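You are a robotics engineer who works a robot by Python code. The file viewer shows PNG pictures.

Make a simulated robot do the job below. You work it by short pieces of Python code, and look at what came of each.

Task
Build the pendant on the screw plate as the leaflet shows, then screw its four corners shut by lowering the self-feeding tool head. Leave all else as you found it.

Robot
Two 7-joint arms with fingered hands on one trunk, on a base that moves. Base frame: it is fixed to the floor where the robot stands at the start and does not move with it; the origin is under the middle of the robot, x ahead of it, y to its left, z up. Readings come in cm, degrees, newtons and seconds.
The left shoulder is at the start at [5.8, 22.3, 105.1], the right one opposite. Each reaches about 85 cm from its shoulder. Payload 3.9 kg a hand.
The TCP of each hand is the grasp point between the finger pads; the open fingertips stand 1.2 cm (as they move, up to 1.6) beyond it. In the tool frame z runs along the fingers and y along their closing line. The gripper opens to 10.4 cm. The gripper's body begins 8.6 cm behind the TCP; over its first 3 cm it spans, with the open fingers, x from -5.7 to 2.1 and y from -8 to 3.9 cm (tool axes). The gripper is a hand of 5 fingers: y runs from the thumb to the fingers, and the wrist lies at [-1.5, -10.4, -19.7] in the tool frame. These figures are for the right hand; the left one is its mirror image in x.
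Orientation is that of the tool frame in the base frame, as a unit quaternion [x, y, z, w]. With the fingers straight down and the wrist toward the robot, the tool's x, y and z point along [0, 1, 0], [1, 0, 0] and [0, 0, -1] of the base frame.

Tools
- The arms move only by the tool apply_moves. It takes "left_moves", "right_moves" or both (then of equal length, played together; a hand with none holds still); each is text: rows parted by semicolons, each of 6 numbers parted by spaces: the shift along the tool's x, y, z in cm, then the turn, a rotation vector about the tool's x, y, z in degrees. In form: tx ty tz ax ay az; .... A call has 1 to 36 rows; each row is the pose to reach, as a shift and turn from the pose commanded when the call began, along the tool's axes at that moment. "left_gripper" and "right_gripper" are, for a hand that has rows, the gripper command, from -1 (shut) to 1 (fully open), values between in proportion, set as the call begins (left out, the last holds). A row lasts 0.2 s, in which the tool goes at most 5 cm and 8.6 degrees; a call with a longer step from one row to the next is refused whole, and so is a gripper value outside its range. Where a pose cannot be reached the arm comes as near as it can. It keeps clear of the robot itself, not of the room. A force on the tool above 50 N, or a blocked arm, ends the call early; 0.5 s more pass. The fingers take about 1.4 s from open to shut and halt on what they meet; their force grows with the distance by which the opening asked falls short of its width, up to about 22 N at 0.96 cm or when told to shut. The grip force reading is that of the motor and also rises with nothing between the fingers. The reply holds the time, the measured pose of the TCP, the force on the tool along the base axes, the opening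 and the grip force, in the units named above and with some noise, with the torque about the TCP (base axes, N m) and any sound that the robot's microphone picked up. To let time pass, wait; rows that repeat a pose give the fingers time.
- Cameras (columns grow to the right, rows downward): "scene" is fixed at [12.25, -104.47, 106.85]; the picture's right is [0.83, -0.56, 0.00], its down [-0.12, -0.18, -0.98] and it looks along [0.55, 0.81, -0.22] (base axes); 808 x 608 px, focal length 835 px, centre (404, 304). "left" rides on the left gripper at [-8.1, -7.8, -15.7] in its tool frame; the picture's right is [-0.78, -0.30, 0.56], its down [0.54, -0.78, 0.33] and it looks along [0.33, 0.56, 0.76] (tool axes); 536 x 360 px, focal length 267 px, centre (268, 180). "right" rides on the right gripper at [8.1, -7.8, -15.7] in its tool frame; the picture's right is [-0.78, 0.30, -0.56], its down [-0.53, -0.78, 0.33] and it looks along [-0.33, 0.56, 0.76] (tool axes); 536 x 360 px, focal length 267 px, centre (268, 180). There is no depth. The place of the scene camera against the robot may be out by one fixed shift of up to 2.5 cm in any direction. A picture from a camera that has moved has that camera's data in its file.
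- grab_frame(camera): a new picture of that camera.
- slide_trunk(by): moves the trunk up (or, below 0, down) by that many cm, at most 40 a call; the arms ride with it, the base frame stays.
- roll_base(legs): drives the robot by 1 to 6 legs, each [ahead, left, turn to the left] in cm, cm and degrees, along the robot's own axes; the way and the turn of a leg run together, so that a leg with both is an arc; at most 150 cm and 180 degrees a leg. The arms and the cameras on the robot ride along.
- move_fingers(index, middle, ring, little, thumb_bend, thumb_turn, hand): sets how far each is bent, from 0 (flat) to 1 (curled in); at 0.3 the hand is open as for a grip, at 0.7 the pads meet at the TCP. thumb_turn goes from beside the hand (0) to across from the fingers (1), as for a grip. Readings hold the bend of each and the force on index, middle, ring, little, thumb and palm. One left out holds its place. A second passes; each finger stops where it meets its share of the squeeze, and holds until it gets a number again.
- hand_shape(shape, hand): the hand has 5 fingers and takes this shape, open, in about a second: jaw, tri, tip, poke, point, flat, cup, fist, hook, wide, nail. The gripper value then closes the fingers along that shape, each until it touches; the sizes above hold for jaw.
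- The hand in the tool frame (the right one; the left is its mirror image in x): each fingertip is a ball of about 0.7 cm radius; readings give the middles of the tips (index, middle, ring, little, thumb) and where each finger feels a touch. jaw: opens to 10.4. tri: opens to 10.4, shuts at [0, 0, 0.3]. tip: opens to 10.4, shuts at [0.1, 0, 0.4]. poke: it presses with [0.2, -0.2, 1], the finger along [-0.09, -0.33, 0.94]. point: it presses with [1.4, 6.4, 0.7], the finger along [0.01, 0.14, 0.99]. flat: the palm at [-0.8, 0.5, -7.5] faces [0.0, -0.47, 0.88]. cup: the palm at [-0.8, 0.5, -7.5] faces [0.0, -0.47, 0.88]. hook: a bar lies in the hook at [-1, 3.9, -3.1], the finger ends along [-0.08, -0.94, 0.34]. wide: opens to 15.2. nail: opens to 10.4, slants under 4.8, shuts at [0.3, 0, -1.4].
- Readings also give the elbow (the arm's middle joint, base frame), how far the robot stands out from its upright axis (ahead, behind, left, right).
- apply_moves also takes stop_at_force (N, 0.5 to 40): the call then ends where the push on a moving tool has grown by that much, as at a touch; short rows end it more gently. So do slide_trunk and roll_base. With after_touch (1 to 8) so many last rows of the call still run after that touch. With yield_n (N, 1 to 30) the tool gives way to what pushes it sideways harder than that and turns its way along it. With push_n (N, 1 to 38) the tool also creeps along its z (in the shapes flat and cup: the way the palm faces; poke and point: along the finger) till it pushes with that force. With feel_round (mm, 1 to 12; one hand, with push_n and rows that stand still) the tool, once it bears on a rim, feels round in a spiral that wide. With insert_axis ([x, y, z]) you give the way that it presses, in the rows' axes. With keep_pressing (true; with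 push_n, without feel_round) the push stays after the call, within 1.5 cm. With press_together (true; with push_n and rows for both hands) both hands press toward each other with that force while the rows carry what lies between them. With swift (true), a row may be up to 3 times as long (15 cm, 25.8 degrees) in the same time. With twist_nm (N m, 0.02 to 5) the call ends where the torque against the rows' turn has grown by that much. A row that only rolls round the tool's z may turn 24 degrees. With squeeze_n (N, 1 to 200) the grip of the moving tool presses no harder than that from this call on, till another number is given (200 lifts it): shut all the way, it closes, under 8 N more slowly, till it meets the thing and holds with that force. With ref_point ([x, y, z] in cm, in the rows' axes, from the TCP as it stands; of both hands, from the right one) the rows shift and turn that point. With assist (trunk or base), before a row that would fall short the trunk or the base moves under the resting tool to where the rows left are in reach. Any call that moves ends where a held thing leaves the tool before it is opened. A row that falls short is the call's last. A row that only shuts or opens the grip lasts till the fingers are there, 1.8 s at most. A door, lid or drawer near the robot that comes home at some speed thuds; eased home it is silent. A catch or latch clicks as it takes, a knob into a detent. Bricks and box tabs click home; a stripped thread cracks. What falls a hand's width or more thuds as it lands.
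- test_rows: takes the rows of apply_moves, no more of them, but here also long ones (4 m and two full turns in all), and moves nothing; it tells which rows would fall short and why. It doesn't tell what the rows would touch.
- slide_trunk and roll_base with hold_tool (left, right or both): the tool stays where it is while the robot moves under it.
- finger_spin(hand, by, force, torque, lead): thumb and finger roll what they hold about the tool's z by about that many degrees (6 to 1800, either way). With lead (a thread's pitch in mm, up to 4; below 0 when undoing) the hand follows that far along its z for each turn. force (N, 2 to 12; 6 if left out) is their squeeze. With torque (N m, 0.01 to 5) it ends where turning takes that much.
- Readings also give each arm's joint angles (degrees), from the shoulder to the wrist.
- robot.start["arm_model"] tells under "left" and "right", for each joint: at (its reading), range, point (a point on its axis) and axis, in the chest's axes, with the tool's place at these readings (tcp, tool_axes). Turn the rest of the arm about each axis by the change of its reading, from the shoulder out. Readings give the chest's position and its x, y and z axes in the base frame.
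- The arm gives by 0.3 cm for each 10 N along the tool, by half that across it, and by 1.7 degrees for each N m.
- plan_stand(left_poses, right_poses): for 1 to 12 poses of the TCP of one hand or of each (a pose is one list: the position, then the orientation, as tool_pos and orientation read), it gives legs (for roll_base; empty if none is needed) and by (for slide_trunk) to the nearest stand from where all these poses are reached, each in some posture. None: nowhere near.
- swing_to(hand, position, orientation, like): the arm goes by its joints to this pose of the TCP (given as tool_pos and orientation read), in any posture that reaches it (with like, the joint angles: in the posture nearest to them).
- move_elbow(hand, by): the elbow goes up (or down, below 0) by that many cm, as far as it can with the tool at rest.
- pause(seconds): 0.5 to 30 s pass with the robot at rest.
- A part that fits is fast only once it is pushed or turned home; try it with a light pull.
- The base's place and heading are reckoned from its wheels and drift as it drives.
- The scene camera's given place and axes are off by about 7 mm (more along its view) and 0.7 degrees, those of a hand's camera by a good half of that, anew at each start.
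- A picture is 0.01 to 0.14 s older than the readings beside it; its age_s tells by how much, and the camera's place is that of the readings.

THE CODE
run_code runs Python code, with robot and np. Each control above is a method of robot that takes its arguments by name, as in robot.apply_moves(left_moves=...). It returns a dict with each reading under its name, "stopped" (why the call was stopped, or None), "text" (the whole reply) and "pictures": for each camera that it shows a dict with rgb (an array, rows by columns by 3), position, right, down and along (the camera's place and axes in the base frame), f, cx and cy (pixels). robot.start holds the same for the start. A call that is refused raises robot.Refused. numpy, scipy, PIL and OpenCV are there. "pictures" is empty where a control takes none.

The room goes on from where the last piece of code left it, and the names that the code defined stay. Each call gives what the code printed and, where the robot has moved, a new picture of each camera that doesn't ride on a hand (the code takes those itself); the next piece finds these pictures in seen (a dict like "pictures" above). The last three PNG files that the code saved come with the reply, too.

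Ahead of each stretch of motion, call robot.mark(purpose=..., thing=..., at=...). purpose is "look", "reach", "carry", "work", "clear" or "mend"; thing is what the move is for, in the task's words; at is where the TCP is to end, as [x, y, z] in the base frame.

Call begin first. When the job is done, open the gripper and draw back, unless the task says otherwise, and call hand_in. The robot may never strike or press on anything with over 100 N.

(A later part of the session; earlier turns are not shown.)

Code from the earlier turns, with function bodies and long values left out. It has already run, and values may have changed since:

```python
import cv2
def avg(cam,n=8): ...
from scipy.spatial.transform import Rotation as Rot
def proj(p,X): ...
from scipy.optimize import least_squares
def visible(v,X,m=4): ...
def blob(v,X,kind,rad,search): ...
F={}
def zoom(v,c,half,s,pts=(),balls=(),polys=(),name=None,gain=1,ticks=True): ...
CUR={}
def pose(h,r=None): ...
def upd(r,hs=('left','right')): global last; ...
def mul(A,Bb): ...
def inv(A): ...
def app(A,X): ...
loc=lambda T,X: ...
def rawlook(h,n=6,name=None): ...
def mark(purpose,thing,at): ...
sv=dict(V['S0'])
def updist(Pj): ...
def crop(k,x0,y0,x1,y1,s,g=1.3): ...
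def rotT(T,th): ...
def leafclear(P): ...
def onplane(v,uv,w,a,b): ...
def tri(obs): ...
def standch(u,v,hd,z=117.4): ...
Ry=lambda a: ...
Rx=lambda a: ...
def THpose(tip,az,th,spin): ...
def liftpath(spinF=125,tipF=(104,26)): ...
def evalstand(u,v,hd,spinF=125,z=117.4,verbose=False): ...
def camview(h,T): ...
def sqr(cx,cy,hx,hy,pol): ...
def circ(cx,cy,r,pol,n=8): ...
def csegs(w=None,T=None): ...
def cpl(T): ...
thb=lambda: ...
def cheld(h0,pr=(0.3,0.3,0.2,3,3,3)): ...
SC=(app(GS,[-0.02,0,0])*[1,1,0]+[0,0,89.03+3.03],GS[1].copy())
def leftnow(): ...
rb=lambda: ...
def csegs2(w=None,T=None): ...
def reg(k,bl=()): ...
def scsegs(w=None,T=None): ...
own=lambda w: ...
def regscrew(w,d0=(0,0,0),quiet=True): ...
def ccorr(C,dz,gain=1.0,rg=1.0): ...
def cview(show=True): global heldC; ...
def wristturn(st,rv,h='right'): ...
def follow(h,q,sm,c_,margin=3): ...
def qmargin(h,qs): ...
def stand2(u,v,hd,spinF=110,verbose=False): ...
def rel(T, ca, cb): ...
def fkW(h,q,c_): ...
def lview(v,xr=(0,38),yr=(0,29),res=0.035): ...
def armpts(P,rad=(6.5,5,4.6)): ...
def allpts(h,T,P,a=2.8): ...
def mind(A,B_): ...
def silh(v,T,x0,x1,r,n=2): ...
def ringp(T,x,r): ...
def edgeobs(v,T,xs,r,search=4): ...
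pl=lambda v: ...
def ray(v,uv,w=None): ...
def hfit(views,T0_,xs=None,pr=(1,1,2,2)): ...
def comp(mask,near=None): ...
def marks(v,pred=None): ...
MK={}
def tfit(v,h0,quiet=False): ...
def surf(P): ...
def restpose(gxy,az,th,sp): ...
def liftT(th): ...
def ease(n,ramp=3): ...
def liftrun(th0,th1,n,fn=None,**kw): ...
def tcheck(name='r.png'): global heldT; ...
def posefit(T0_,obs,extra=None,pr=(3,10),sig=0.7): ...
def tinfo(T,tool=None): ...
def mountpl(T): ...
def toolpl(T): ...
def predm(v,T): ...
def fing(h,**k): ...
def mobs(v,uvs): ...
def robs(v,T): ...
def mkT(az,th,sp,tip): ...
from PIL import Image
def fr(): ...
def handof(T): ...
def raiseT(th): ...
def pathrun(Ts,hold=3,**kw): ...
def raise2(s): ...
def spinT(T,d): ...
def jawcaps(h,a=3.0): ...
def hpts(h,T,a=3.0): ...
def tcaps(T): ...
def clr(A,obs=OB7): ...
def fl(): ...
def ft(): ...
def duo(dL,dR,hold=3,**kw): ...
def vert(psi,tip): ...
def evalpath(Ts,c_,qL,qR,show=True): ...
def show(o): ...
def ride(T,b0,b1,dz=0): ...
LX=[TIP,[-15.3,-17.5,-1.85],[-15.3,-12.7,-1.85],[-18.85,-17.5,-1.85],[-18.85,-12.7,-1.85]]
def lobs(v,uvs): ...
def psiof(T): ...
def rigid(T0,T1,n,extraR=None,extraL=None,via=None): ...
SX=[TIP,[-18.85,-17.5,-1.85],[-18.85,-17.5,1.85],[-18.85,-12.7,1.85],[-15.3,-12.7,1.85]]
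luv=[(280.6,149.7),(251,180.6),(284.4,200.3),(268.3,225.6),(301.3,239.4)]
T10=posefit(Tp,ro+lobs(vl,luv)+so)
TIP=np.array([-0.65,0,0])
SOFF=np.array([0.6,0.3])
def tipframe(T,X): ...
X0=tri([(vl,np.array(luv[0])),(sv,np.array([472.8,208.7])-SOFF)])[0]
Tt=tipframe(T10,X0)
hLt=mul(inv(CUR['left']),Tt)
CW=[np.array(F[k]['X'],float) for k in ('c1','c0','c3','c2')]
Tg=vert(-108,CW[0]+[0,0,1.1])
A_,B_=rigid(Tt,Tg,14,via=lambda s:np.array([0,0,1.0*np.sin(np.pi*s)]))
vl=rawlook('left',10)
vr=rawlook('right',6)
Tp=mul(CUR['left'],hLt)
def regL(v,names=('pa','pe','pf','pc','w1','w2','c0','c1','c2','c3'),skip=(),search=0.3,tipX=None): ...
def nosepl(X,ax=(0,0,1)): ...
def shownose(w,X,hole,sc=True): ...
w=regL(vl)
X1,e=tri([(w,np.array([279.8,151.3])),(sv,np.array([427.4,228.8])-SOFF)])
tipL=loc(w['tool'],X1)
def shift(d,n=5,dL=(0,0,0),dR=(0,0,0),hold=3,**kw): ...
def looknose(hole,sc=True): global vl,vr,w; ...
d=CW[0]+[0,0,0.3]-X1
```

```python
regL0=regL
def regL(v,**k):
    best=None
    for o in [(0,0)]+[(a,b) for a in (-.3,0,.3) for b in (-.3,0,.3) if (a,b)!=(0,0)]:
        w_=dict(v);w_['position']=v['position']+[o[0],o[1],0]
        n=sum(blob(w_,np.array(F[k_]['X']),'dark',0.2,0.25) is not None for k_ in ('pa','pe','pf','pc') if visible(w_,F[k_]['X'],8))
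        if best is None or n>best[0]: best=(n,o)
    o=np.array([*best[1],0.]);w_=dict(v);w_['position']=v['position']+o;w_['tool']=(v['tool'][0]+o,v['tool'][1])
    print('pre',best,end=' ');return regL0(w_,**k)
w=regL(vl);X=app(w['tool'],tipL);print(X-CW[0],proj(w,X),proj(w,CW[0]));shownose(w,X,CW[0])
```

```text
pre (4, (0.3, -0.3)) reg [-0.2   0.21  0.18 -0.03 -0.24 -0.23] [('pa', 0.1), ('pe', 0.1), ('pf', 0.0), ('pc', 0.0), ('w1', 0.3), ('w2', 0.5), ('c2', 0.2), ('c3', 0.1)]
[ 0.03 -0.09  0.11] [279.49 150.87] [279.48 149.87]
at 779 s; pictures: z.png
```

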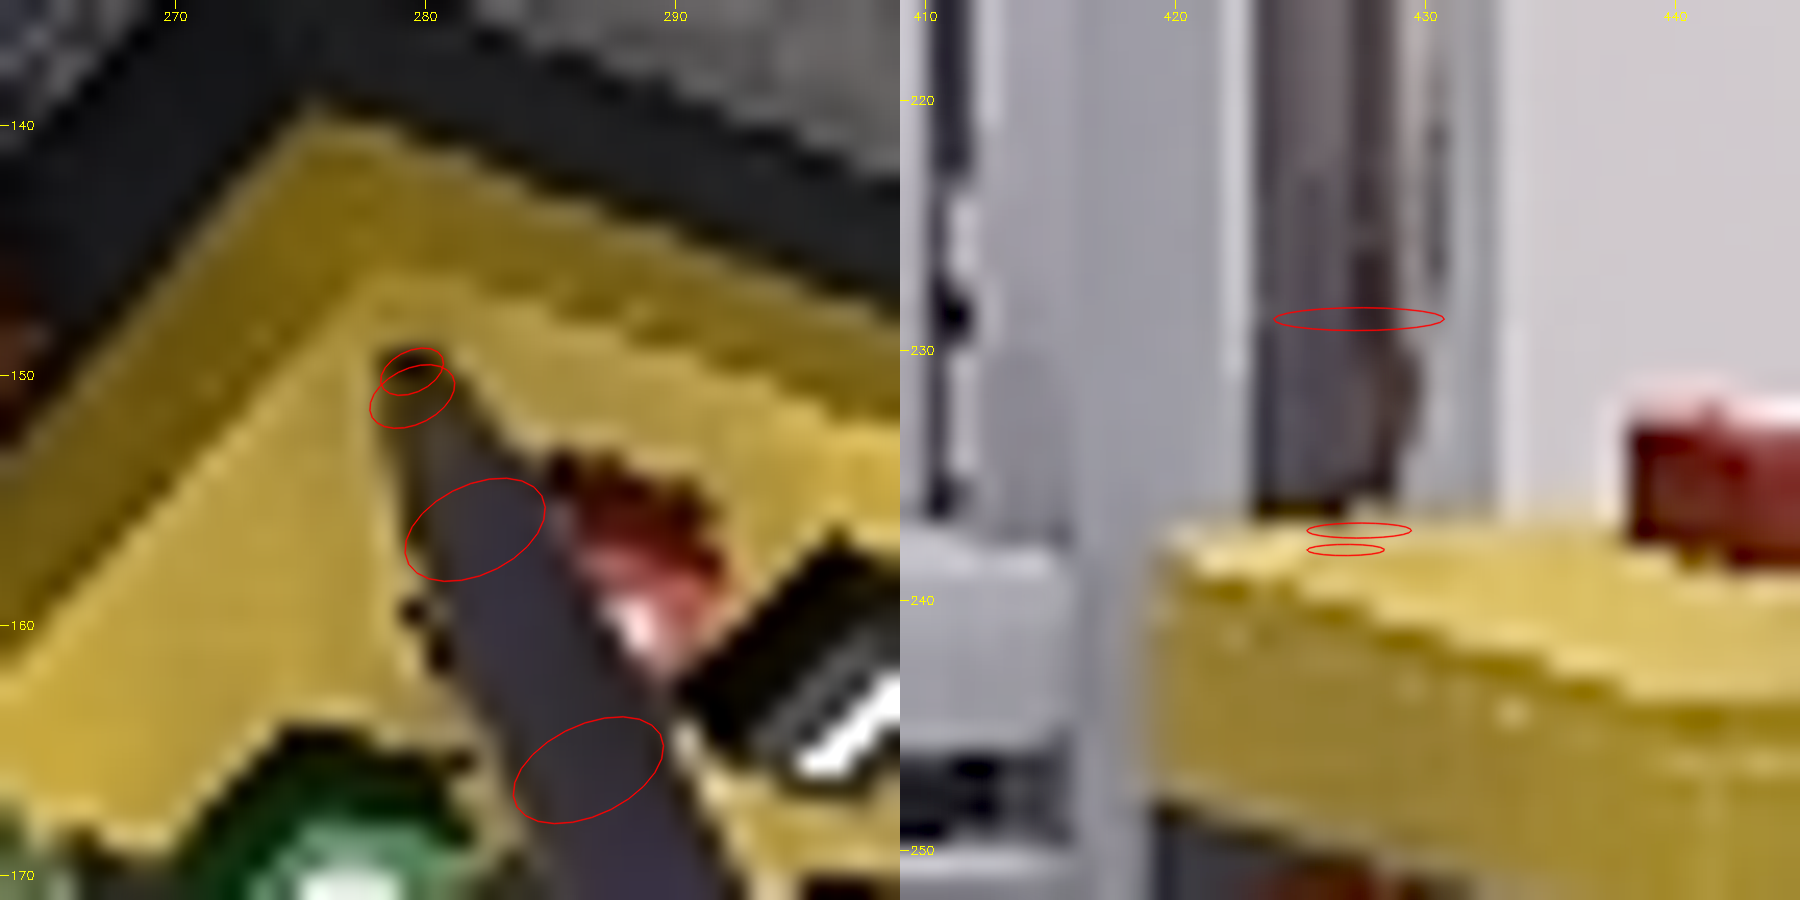

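```python
X2,e=tri([(w,np.array([280.1,151.2])),(sv,np.array([426.6,236.0])-SOFF)]);print(X2-CW[0],e)
tipL=loc(w['tool'],X2)
def counter(name='z2.png'):
    Image.fromarray(crop(sv,290,420,345,500,6,g=1)).save(name)
r=shift([0,0,-0.5],6,dR=[0,0,-0.6],hold=6);o=ft()
X3=looknose(CW[0]);counter()
```

```text
[-0.02  0.01  0.27] [-0.1 -0.1  0.1 -0.1]
L [ 65.24  -2.31 108.71] F [ -3.5   0.3 -14.2] T [ 0.05  0.23 -0.05] ff [16.1, 14.9, 1.9, 0.0, 16.0, 0.0] q [  58   28  -75  128   16  -85 -114] elb [ 42.  31. 112.]
R [ 80.21  -2.32 142.05] F [  3.7  -0.3 -13.2] T [ 0.97 -0.94  0.09] ff [14.0, 13.9, 10.5, 19.8, 28.9, 7.4] q [ 68  13 -29  96  28 -56 104] elb [ 52. -33. 117.]
  sum F [  0.2   0.1 -27.4] t 782.4 L tips y [3.05, 2.93, 3.07, 1.82, -1.48] L touch [[-0.77, 2.58, 0.48], [1.14, 2.63, 0.7], [2.82, 2.55, 0.11], None, [-0.01, -1.03, 0.15]]
pre (4, (0, 0)) reg [ 0.03  0.11 -0.03 -0.02 -0.02 -0.21] [('pa', 0.0), ('pe', 0.1), ('pf', 0.2), ('pc', 0.1), ('w2', 0.2), ('c2', 0.1), ('c3', 0.3)]
pred tip - hole [-0.26  0.01 -0.18] px [280.  151.1] hole px [281.6 152.4]
at 782 s; pictures: scene, z.png, z2.png
```

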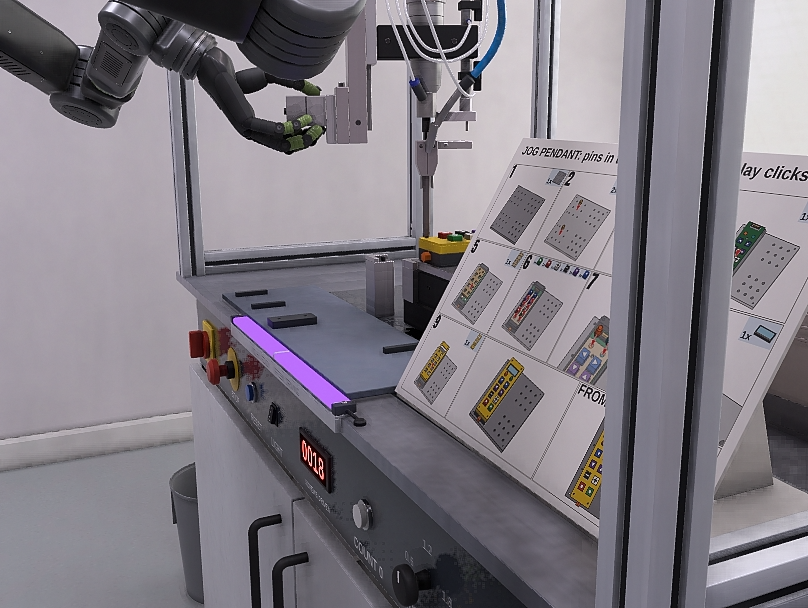

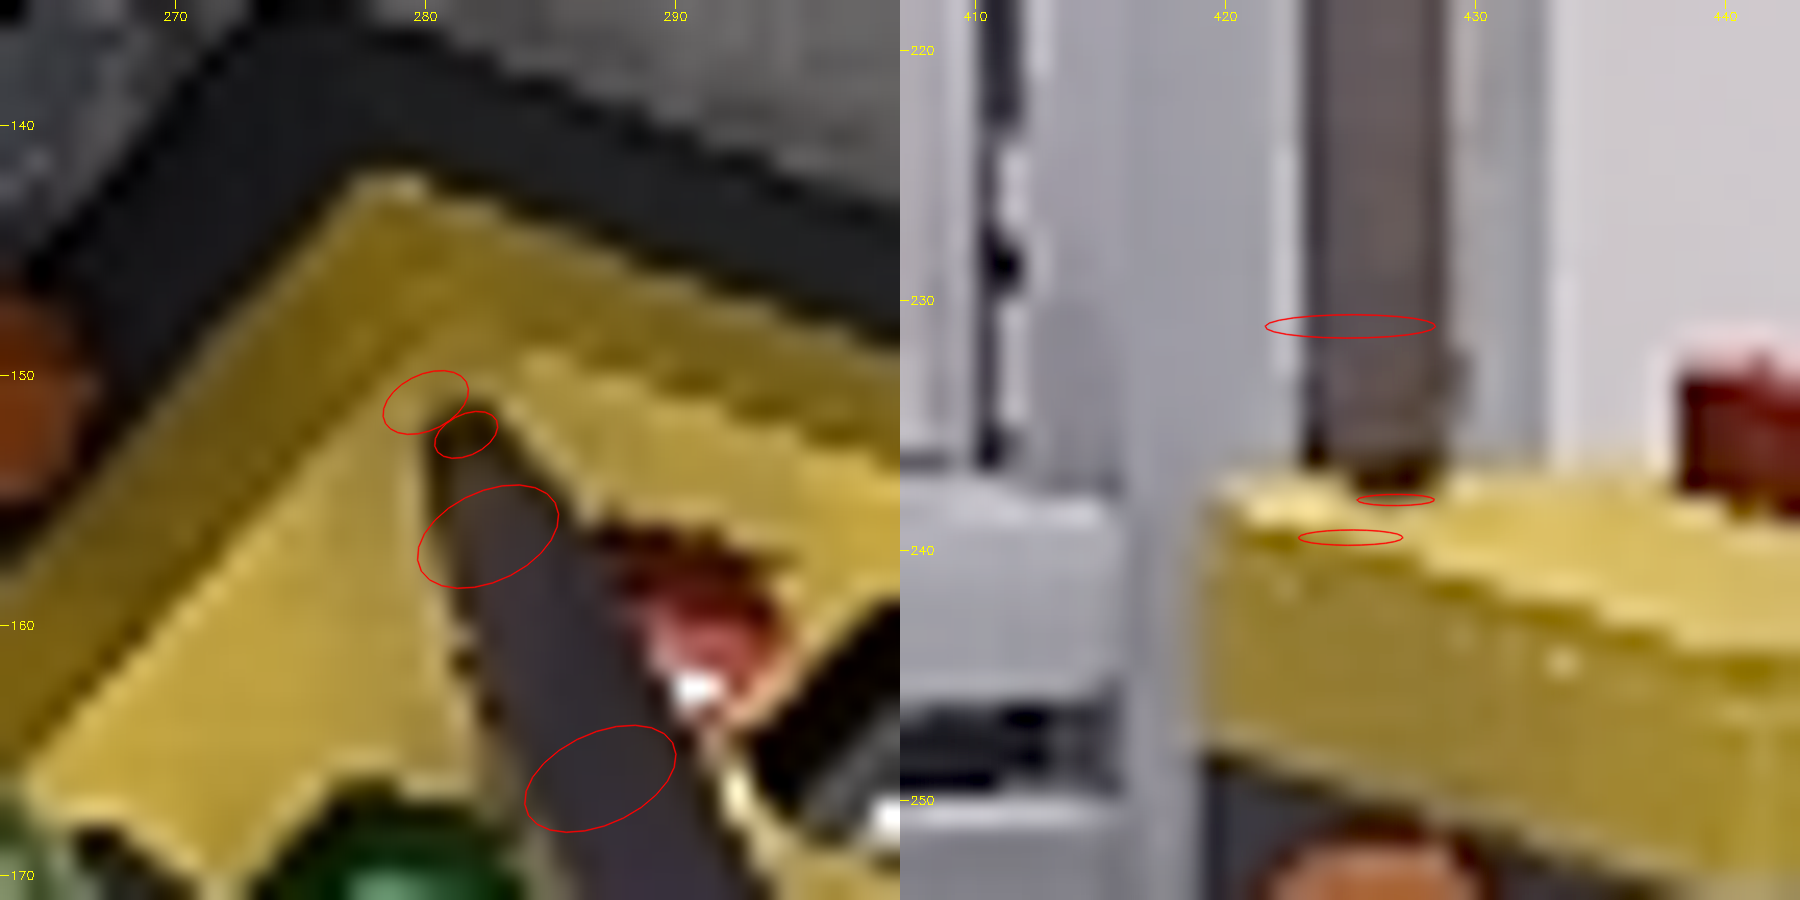

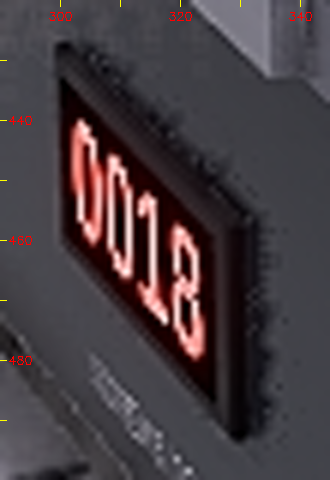

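```python
s0=crop(sv,400,90,480,180,8)
r=shift([0,0,-0.7],6,dR=[0,0,-0.4],hold=8);o=ft()
X3=looknose(CW[0]);
s1=crop(sv,400,90,480,180,8);c_=crop(sv,290,410,345,500,8,g=1)
Image.fromarray(np.hstack([s0,s1,c_])).save('z2.png')
```

```text
L [ 65.32  -2.25 108.1 ] F [ -2.8  -0.3 -15.1] T [ 0.1   0.18 -0.01] ff [16.8, 14.8, 1.5, 0.0, 15.9, 0.0] q [  57   28  -76  127   15  -85 -113] elb [ 41.  31. 111.]
R [ 80.15  -2.36 141.23] F [ 3.8  0.  -7.5] T [ 0.75 -0.85  0.06] ff [14.0, 13.9, 10.8, 19.4, 28.6, 7.5] q [ 67  13 -29  97  28 -56 104] elb [ 52. -34. 116.]
  sum F [  0.9  -0.3 -22.6] t 786.0 L tips y [3.05, 2.93, 3.1, 1.82, -1.44] L touch [[-0.68, 2.58, 0.52], [1.08, 2.58, 0.62], [2.77, 2.65, 0.1], None, [-0.18, -0.95, 0.14]]
pre (3, (0.3, -0.3)) reg [-0.19  0.21  0.08 -0.11 -0.2  -0.12] [('pa', 0.1), ('pe', 0.2), ('pf', 0.1), ('pc', 0.1), ('w1', 0.2), ('w2', 0.2), ('c2', 0.2), ('c3', 0.3)]
pred tip - hole [-0.18 -0.03 -1.  ] px [280.  151.1] hole px [283.3 156.1]
at 786 s; pictures: scene, z.png, z2.png
```

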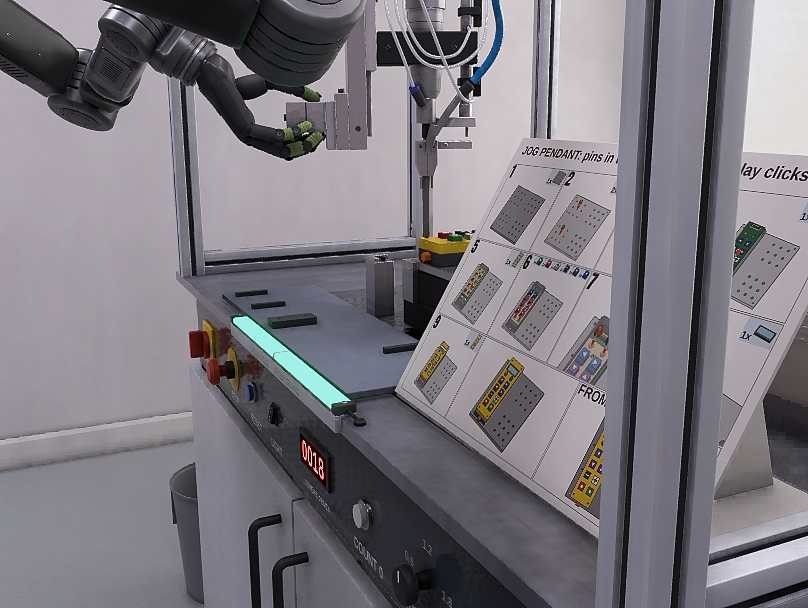

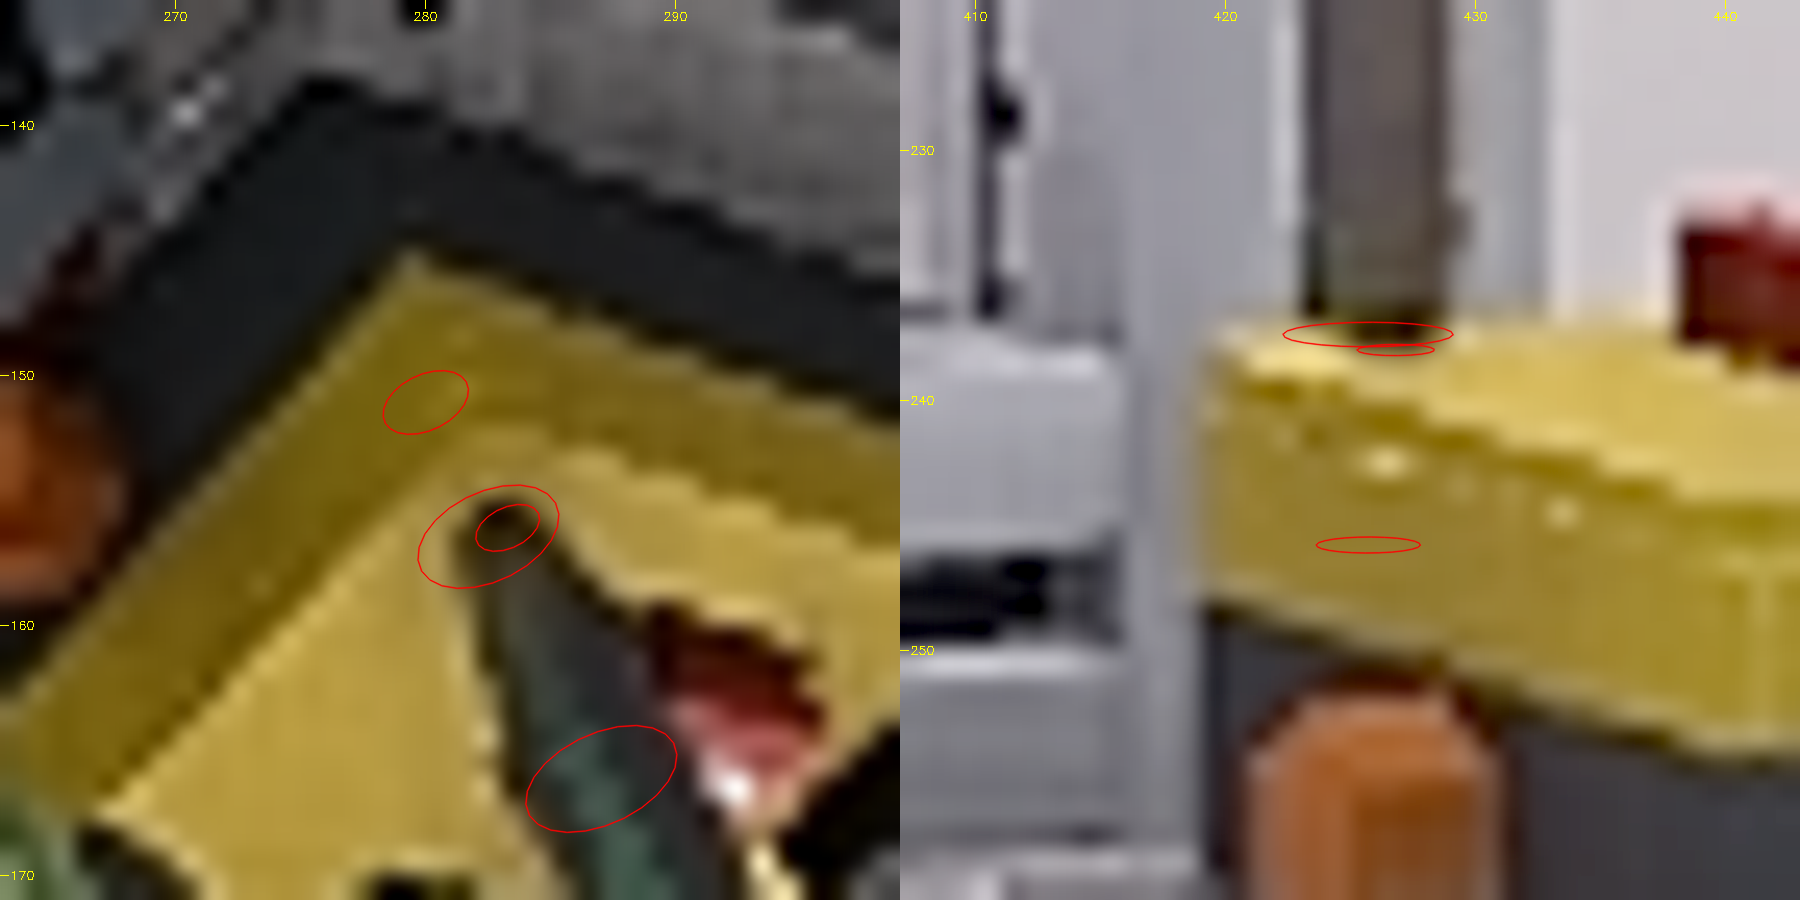

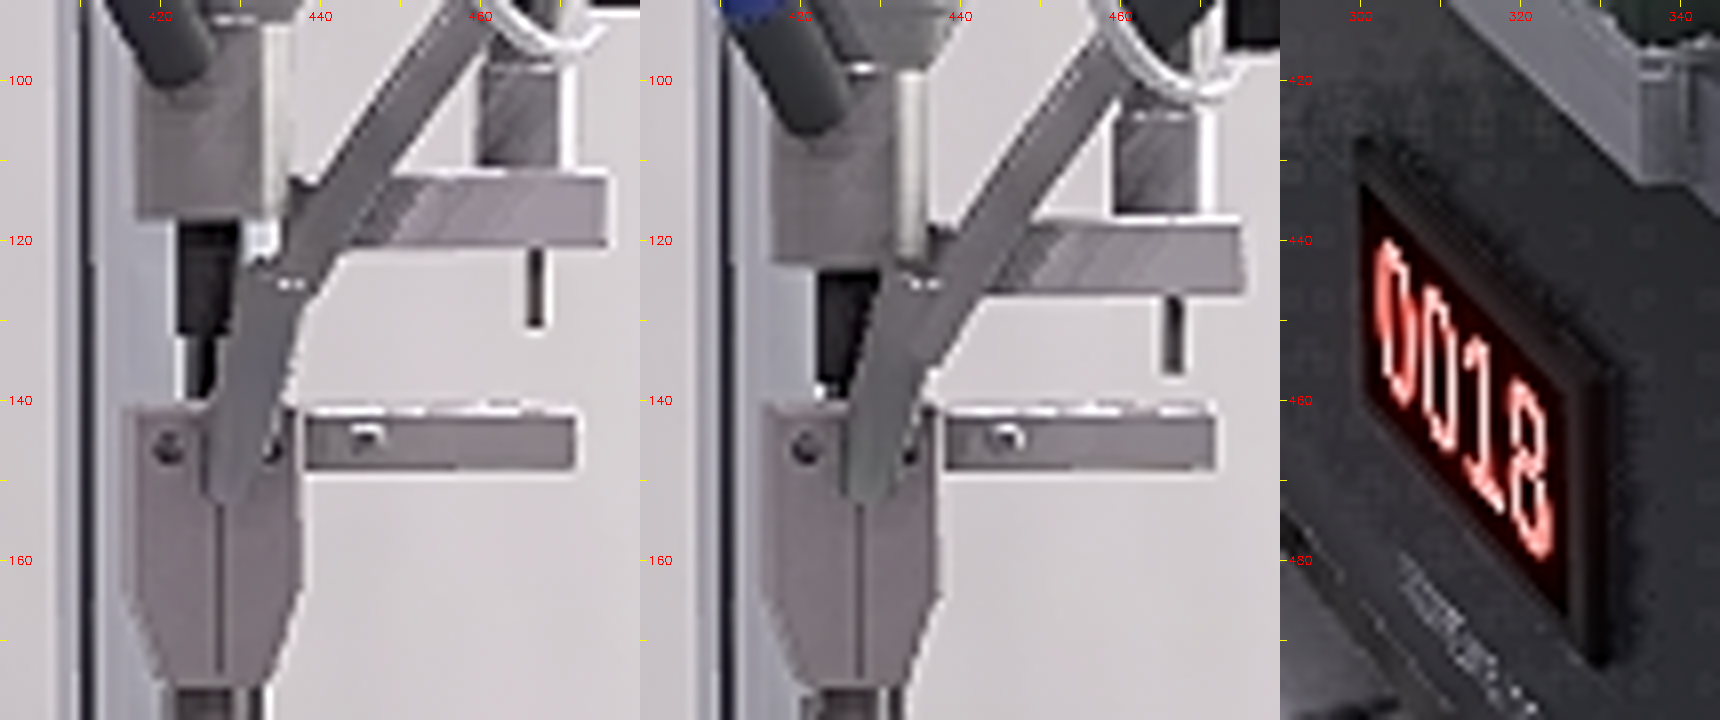

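```python
def light():
    im=avg('scene',2)['rgb'];return np.round(im[352:360,282:290].reshape(-1,3).mean(0))
print(light())
r=upd(robot.pause(seconds=2));print({k:r[k] for k in r if k=='heard'});o=ft();print(light())
sv['rgb']=avg('scene',6)['rgb']
Image.fromarray(np.hstack([crop(sv,400,90,480,180,8),crop(sv,290,410,345,500,8,g=1)])).save('z2.png')
```

```text
[162. 240. 231.]
{}
L [ 65.32  -2.24 108.1 ] F [ -2.8  -0.4 -15.2] T [ 0.08  0.2  -0.02] ff [16.9, 14.9, 1.6, 0.0, 16.1, 0.1] q [  57   28  -76  127   15  -85 -113] elb [ 41.  31. 112.]
R [ 80.15  -2.35 141.22] F [ 3.9  0.2 -7.5] T [ 0.72 -0.83  0.11] ff [13.9, 13.8, 10.8, 19.3, 28.6, 7.5] q [ 67  13 -29  97  28 -56 104] elb [ 52. -34. 116.]
  sum F [  1.1  -0.2 -22.7] t 788.0 L tips y [3.05, 2.93, 3.1, 1.82, -1.44] L touch [[-0.65, 2.58, 0.49], [1.11, 2.49, 0.57], [2.72, 2.6, 0.04], None, [-0.14, -1.01, 0.03]]
[162. 239. 232.]
at 788 s; pictures: scene, z2.png
```

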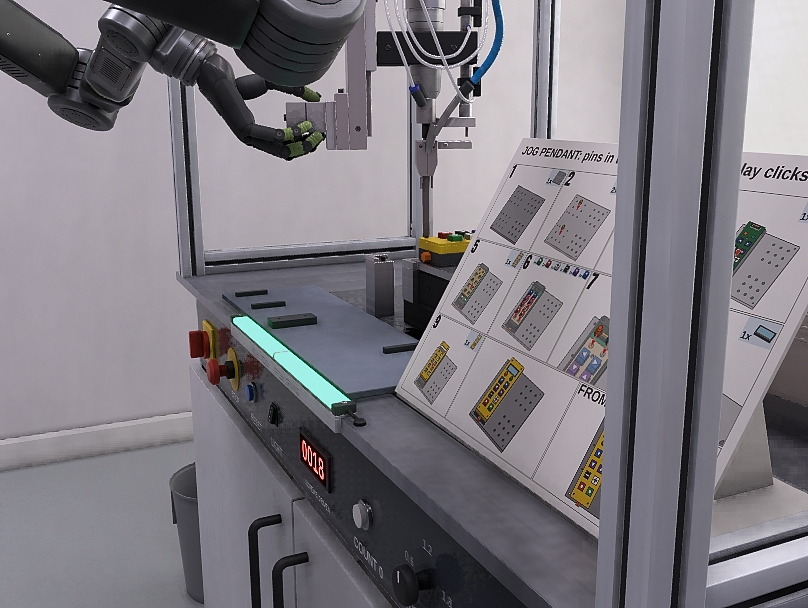

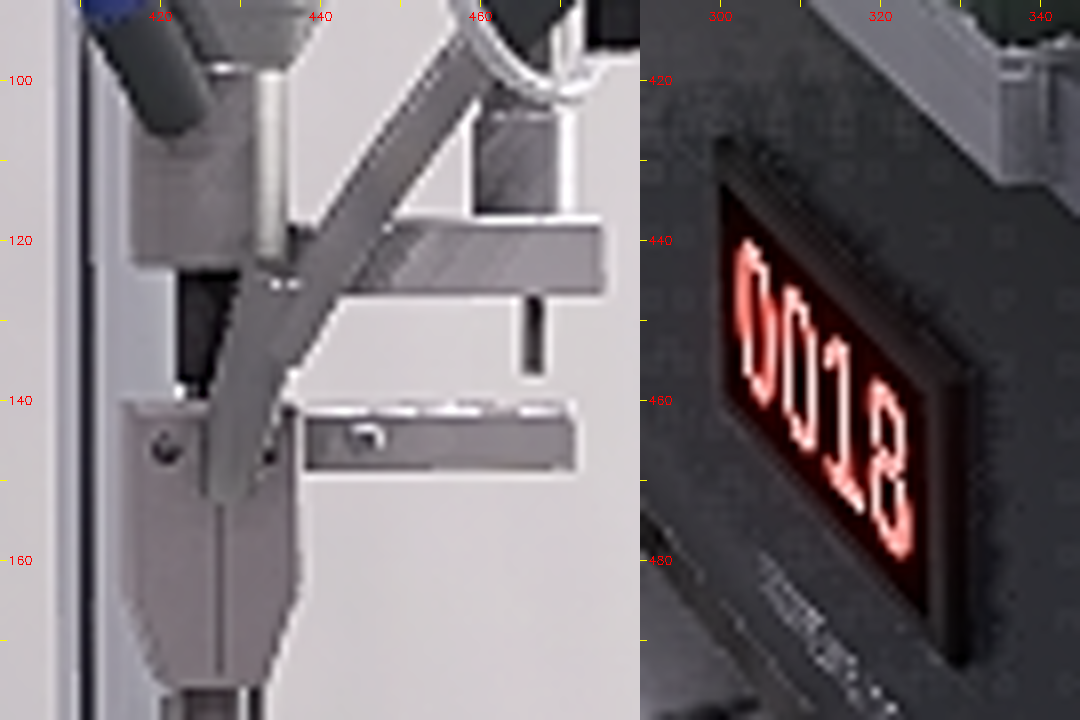

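```python
r=shift([0,0,-1.2],8,hold=8);o=ft();print(light())
X3=looknose(CW[0]);
Image.fromarray(np.hstack([crop(sv,400,90,480,180,8),crop(sv,290,410,345,500,8,g=1)])).save('z2.png')
```

```text
L [ 65.23  -2.26 107.45] F [-5.9  1.5 -4.9] T [ 0.06  0.11 -0.01] ff [14.3, 12.3, 0.8, 0.0, 20.8, 0.1] q [  56   28  -76  126   13  -83 -113] elb [ 41.  31. 111.]
R [ 79.74  -2.14 140.73] F [1.8 1.4 4.3] T [ 0.24 -0.62  0.04] ff [13.0, 13.7, 11.5, 19.2, 29.6, 6.8] q [ 66  13 -30  96  28 -55 104] elb [ 51. -33. 116.]
  sum F [-4.   2.9 -0.6] t 791.9 L tips y [2.94, 2.85, 2.96, 1.82, -1.61] L touch [[-0.67, 2.38, 0.59], [1.25, 2.54, 0.56], [2.83, 2.34, 0.1], None, [-0.06, -1.15, 0.18]]
[162. 239. 231.]
pre (3, (0.3, 0)) reg [-0.3  -0.01  0.09  0.12 -0.15 -0.06] [('pa', 0.1), ('pe', 0.1), ('pf', 0.0), ('pc', 0.3), ('w2', 0.1), ('c2', 0.0), ('c3', 0.3)]
pred tip - hole [-0.04 -0.01 -1.42] px [280.  151.1] hole px [283.6 158.1]
at 792 s; pictures: scene, z.png, z2.png
```

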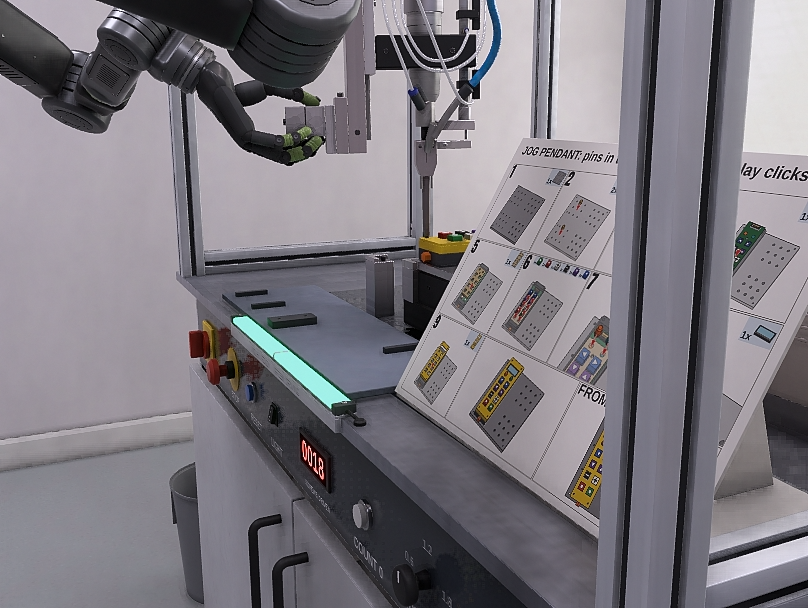

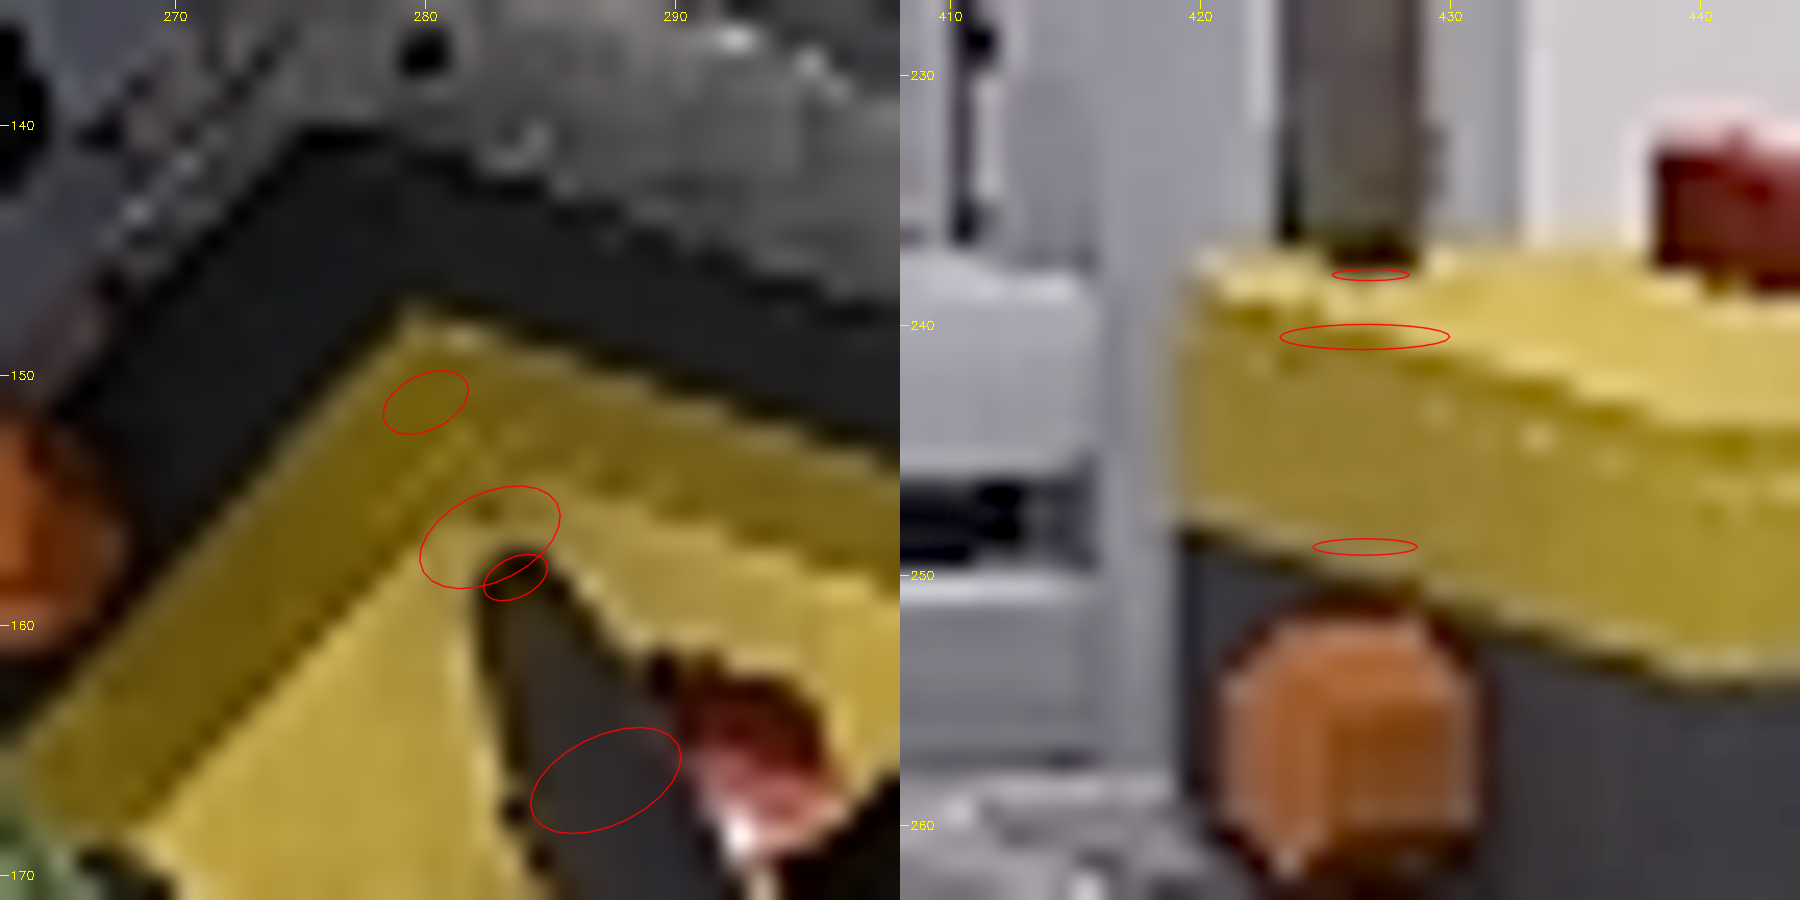

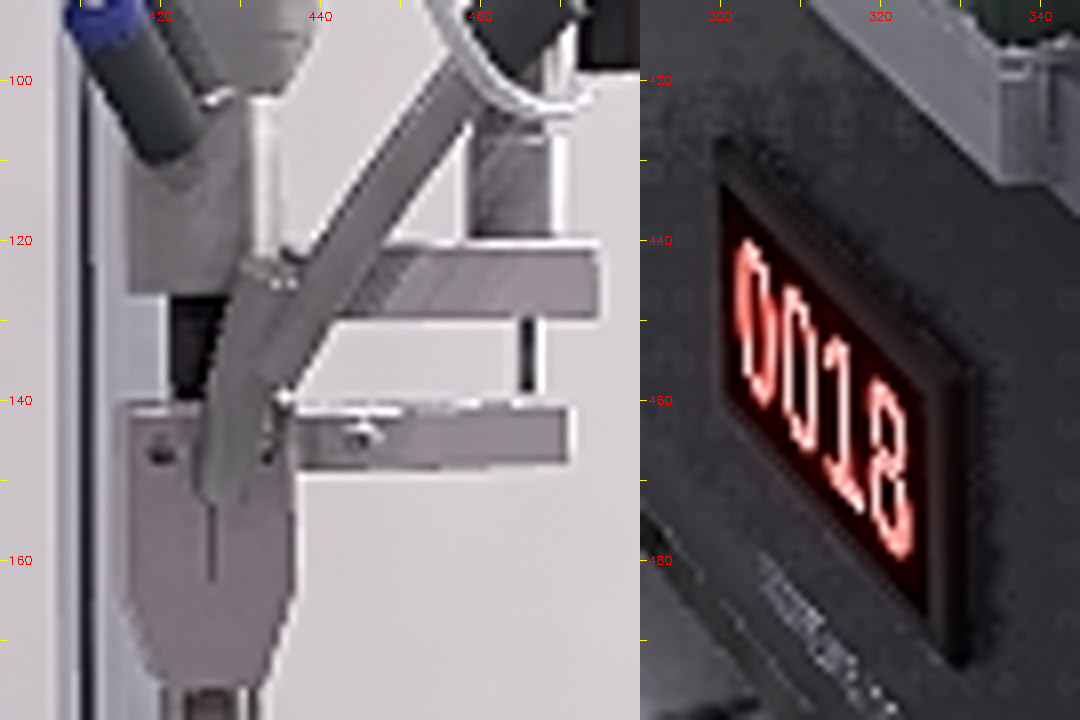

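```python
mark('mend','tool head',pose('right')[0])
r=fing('right',index=0.75,middle=0.75,ring=0.75,little=0.68,thumb_bend=0.42)
o=ft();fr()
vr=rawlook('right',6,'r.png');print(marks(vr,None))
```

```text
right t=794.1 [ 80.11  -2.22 139.22] ypr [-18.84   4.23  87.76] F [ 2.58 -0.29 -0.2 ] T [-0.01  0.03  0.04] w 3.1 g 1.1 ff [1.3, 0.1, 0.0, 0.0, 0.0, 0.0] q [65.0, 14.3, -30.8, 96.9, 27.3, -54.0, 105.4] elb [ 51.48 -33.87 115.47]
  >> right_mean force [0.67, 0.18, 0.92]
  >> right_touch [[0.7, 1.12, -3.0], None, None, None, None]
[[0.55, -0.82, -0.92], [-0.97, -0.4, -0.69], [-2.61, -0.38, -0.85], [-4.34, 1.23, -1.18], [-2.92, -3.79, -0.29]] [0.77, 0.75, 0.75, 0.68, 0.52, 1.0]
L [ 65.26  -2.2  107.46] F [-4.9  2.2 -5.3] T [0.05 0.14 0.02] ff [15.1, 12.2, 1.7, 0.0, 20.8, 0.1] q [  56   29  -76  126   13  -83 -113] elb [ 41.  31. 111.]
R [ 80.11  -2.22 139.22] F [0.6 0.3 0.9] T [-0.01  0.03  0.04] ff [1.3, 0.1, 0.0, 0.0, 0.0, 0.0] q [ 65  14 -31  97  27 -54 105] elb [ 51. -34. 115.]
  sum F [-4.3  2.5 -4.4] t 794.1 L tips y [2.86, 2.77, 2.81, 1.82, -1.63] L touch [[-0.71, 2.42, 0.48], [1.15, 2.39, 0.64], [2.81, 2.34, 0.23], None, [-0.06, -1.18, 0.12]]
t 794.1 bend [0.77, 0.75, 0.75, 0.68, 0.52, 1.0] ff [1.3, 0.1, 0.0, 0.0, 0.0, 0.0] F [2.5, -0.7, -0.2] T [-0.01, 0.03, 0.04]
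 touch [[0.7, 1.12, -3.0], None, None, None, None] 
 tips [[0.55, -0.82, -0.92], [-0.97, -0.4, -0.69], [-2.61, -0.38, -0.85], [-4.34, 1.23, -1.18], [-2.92, -3.79, -0.29]]
{'red': array([290.3, 150.4]), 'blue': array([238.2 ,  16.34]), 'lf': array([178.5 , 156.17]), 'lr': array([106.75, 105.  ])}
at 794 s; pictures: scene, r.png
```

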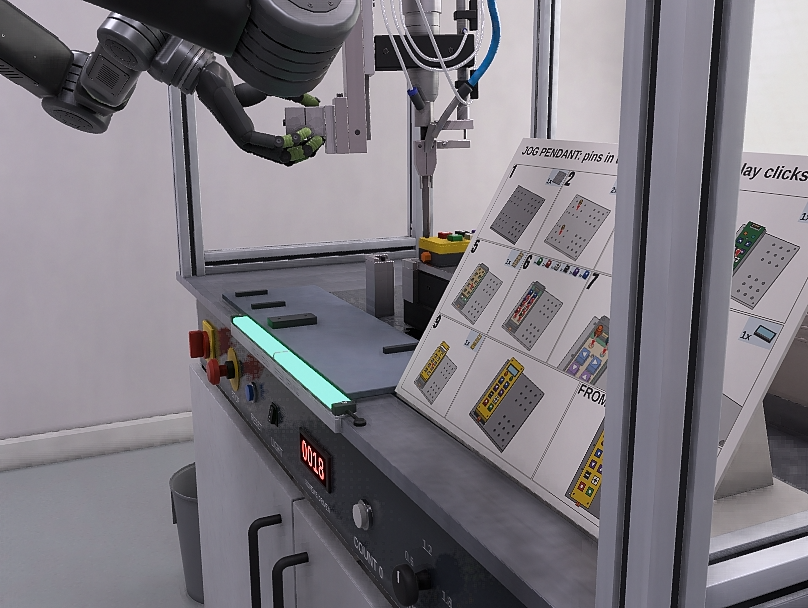

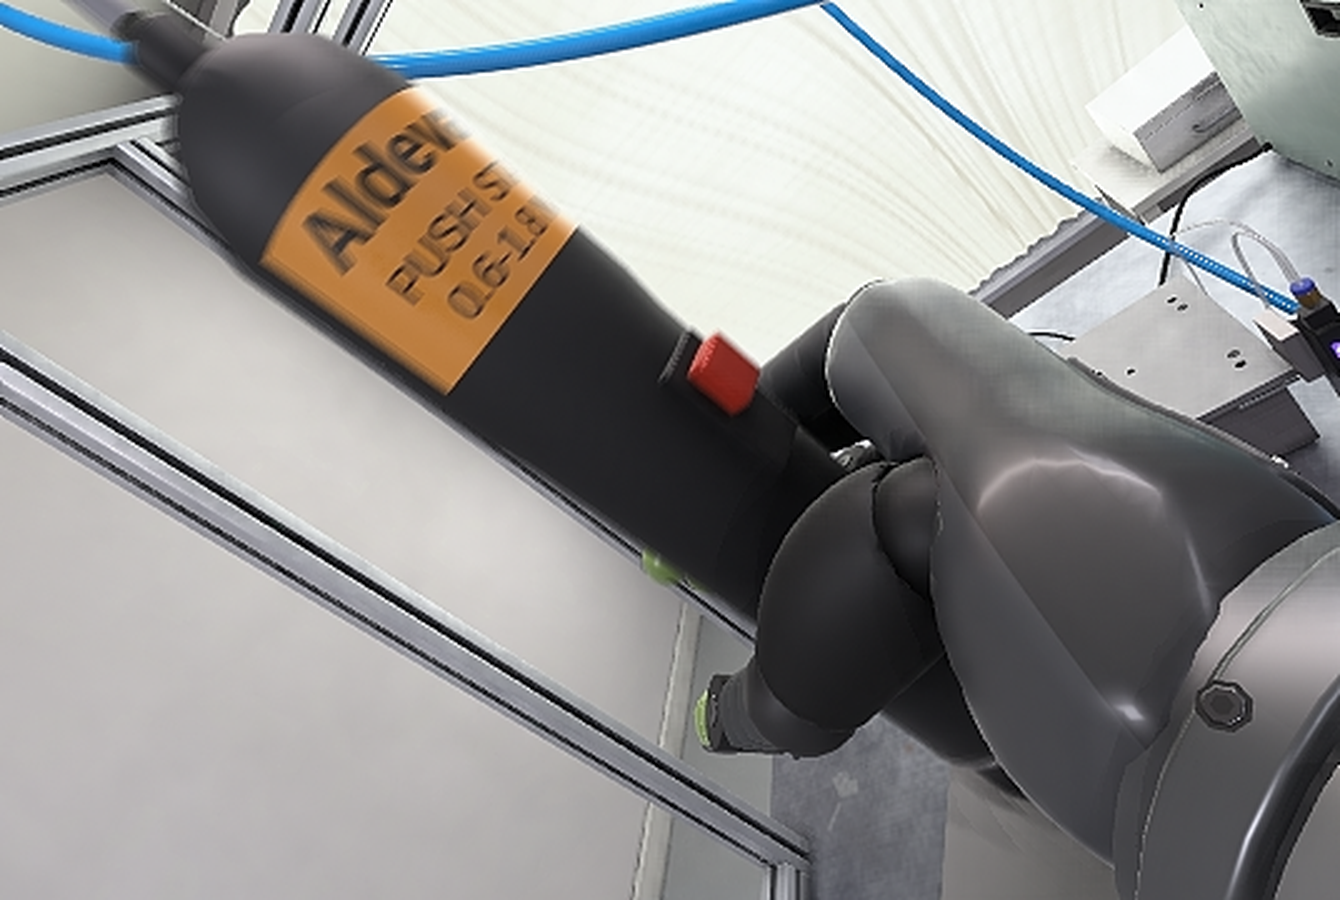

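```python
r=upd(robot.pause(seconds=1));o=ft();fr()
vr=rawlook('right',8,'r.png');vl=rawlook('left',8);w=regL(vl)
MK['red2']=MK['red']+[-1.05,0,0]
def handlefit(v,T0,red='red2'):
    m=marks(v,None);ob=[(v,MK[k],m[k]) for k in ('lf','lr') if k in m]
    if red and 'red' in m: ob.append((v,MK[red],m['red']))
    T=posefit(T0,ob,lambda T:np.r_[(app(T,TIP)-CW[0])[:2]/0.3,(psiof(T)-psiof(T0))/2.0],pr=(2,3));h=tinfo(T)
    print('knob',np.round(app(h,MK[red or 'red']),2),'axis dir in hand',np.round(h[1][:,0],3),'axis W',np.round(T[1][:,0],3));return T,h
T0=vert(-108,CW[0]+[0,0,-1.45-0.65])
T11,h11=handlefit(vr,T0)
```

```text
L [ 65.23  -2.23 107.27] F [-5.2  2.  -7.2] T [-0.05  0.13 -0.02] ff [16.3, 12.2, 2.4, 0.1, 20.7, 0.0] q [  56   29  -76  126   13  -83 -113] elb [ 41.  31. 111.]
R [ 80.1   -2.27 139.23] F [1.  0.1 0.1] T [-0.04  0.03  0.06] ff [1.7, 0.0, 0.1, 0.1, 0.1, 0.0] q [ 65  14 -31  97  27 -54 105] elb [ 51. -34. 115.]
  sum F [-4.2  2.1 -7.1] t 797.9 L tips y [2.86, 2.77, 2.81, 1.82, -1.6] L touch [[-0.73, 2.56, 0.52], [1.01, 2.37, 0.62], [2.76, 2.29, 0.2], None, [-0.07, -1.23, 0.09]]
t 797.9 bend [0.75, 0.75, 0.75, 0.68, 0.51, 1.0] ff [1.7, 0.0, 0.1, 0.1, 0.1, 0.0] F [1.8, 0.4, 1.0] T [-0.03, 0.04, 0.06]
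 touch [[0.86, 0.9, -2.58], None, None, None, None] 
 tips [[0.52, -0.42, -0.38], [-1.0, -0.28, -0.51], [-2.61, -0.38, -0.85], [-4.34, 1.23, -1.18], [-2.92, -3.79, -0.29]]
pre (4, (0, 0)) reg [-0.01  0.08  0.09 -0.11 -0.12 -0.36] [('pa', 0.0), ('pe', 0.1), ('pf', 0.1), ('pc', 0.1), ('w1', 0.5), ('w2', 0.4), ('c2', 0.1), ('c3', 0.3)]
res [-3.7 -1.3  2.  -0.3  1.4  1.9  1.7 -1.7  1.4]
az,th,spin [-77.1  86.9  28. ] tip [78.83 -7.97 90.19] corner z [104.92 105.1 ] [ 62.24  -0.81 104.92] grip x -49.43 axis in tool [ 0.05 -0.93 -3.58] rot [-4.  -0.6 -2.4]
knob [ 3.62 -0.53 -6.26] axis dir in hand [-1.   -0.05 -0.01] axis W [ 0.01 -0.05 -1.  ]
at 798 s; pictures: scene, r.png
```

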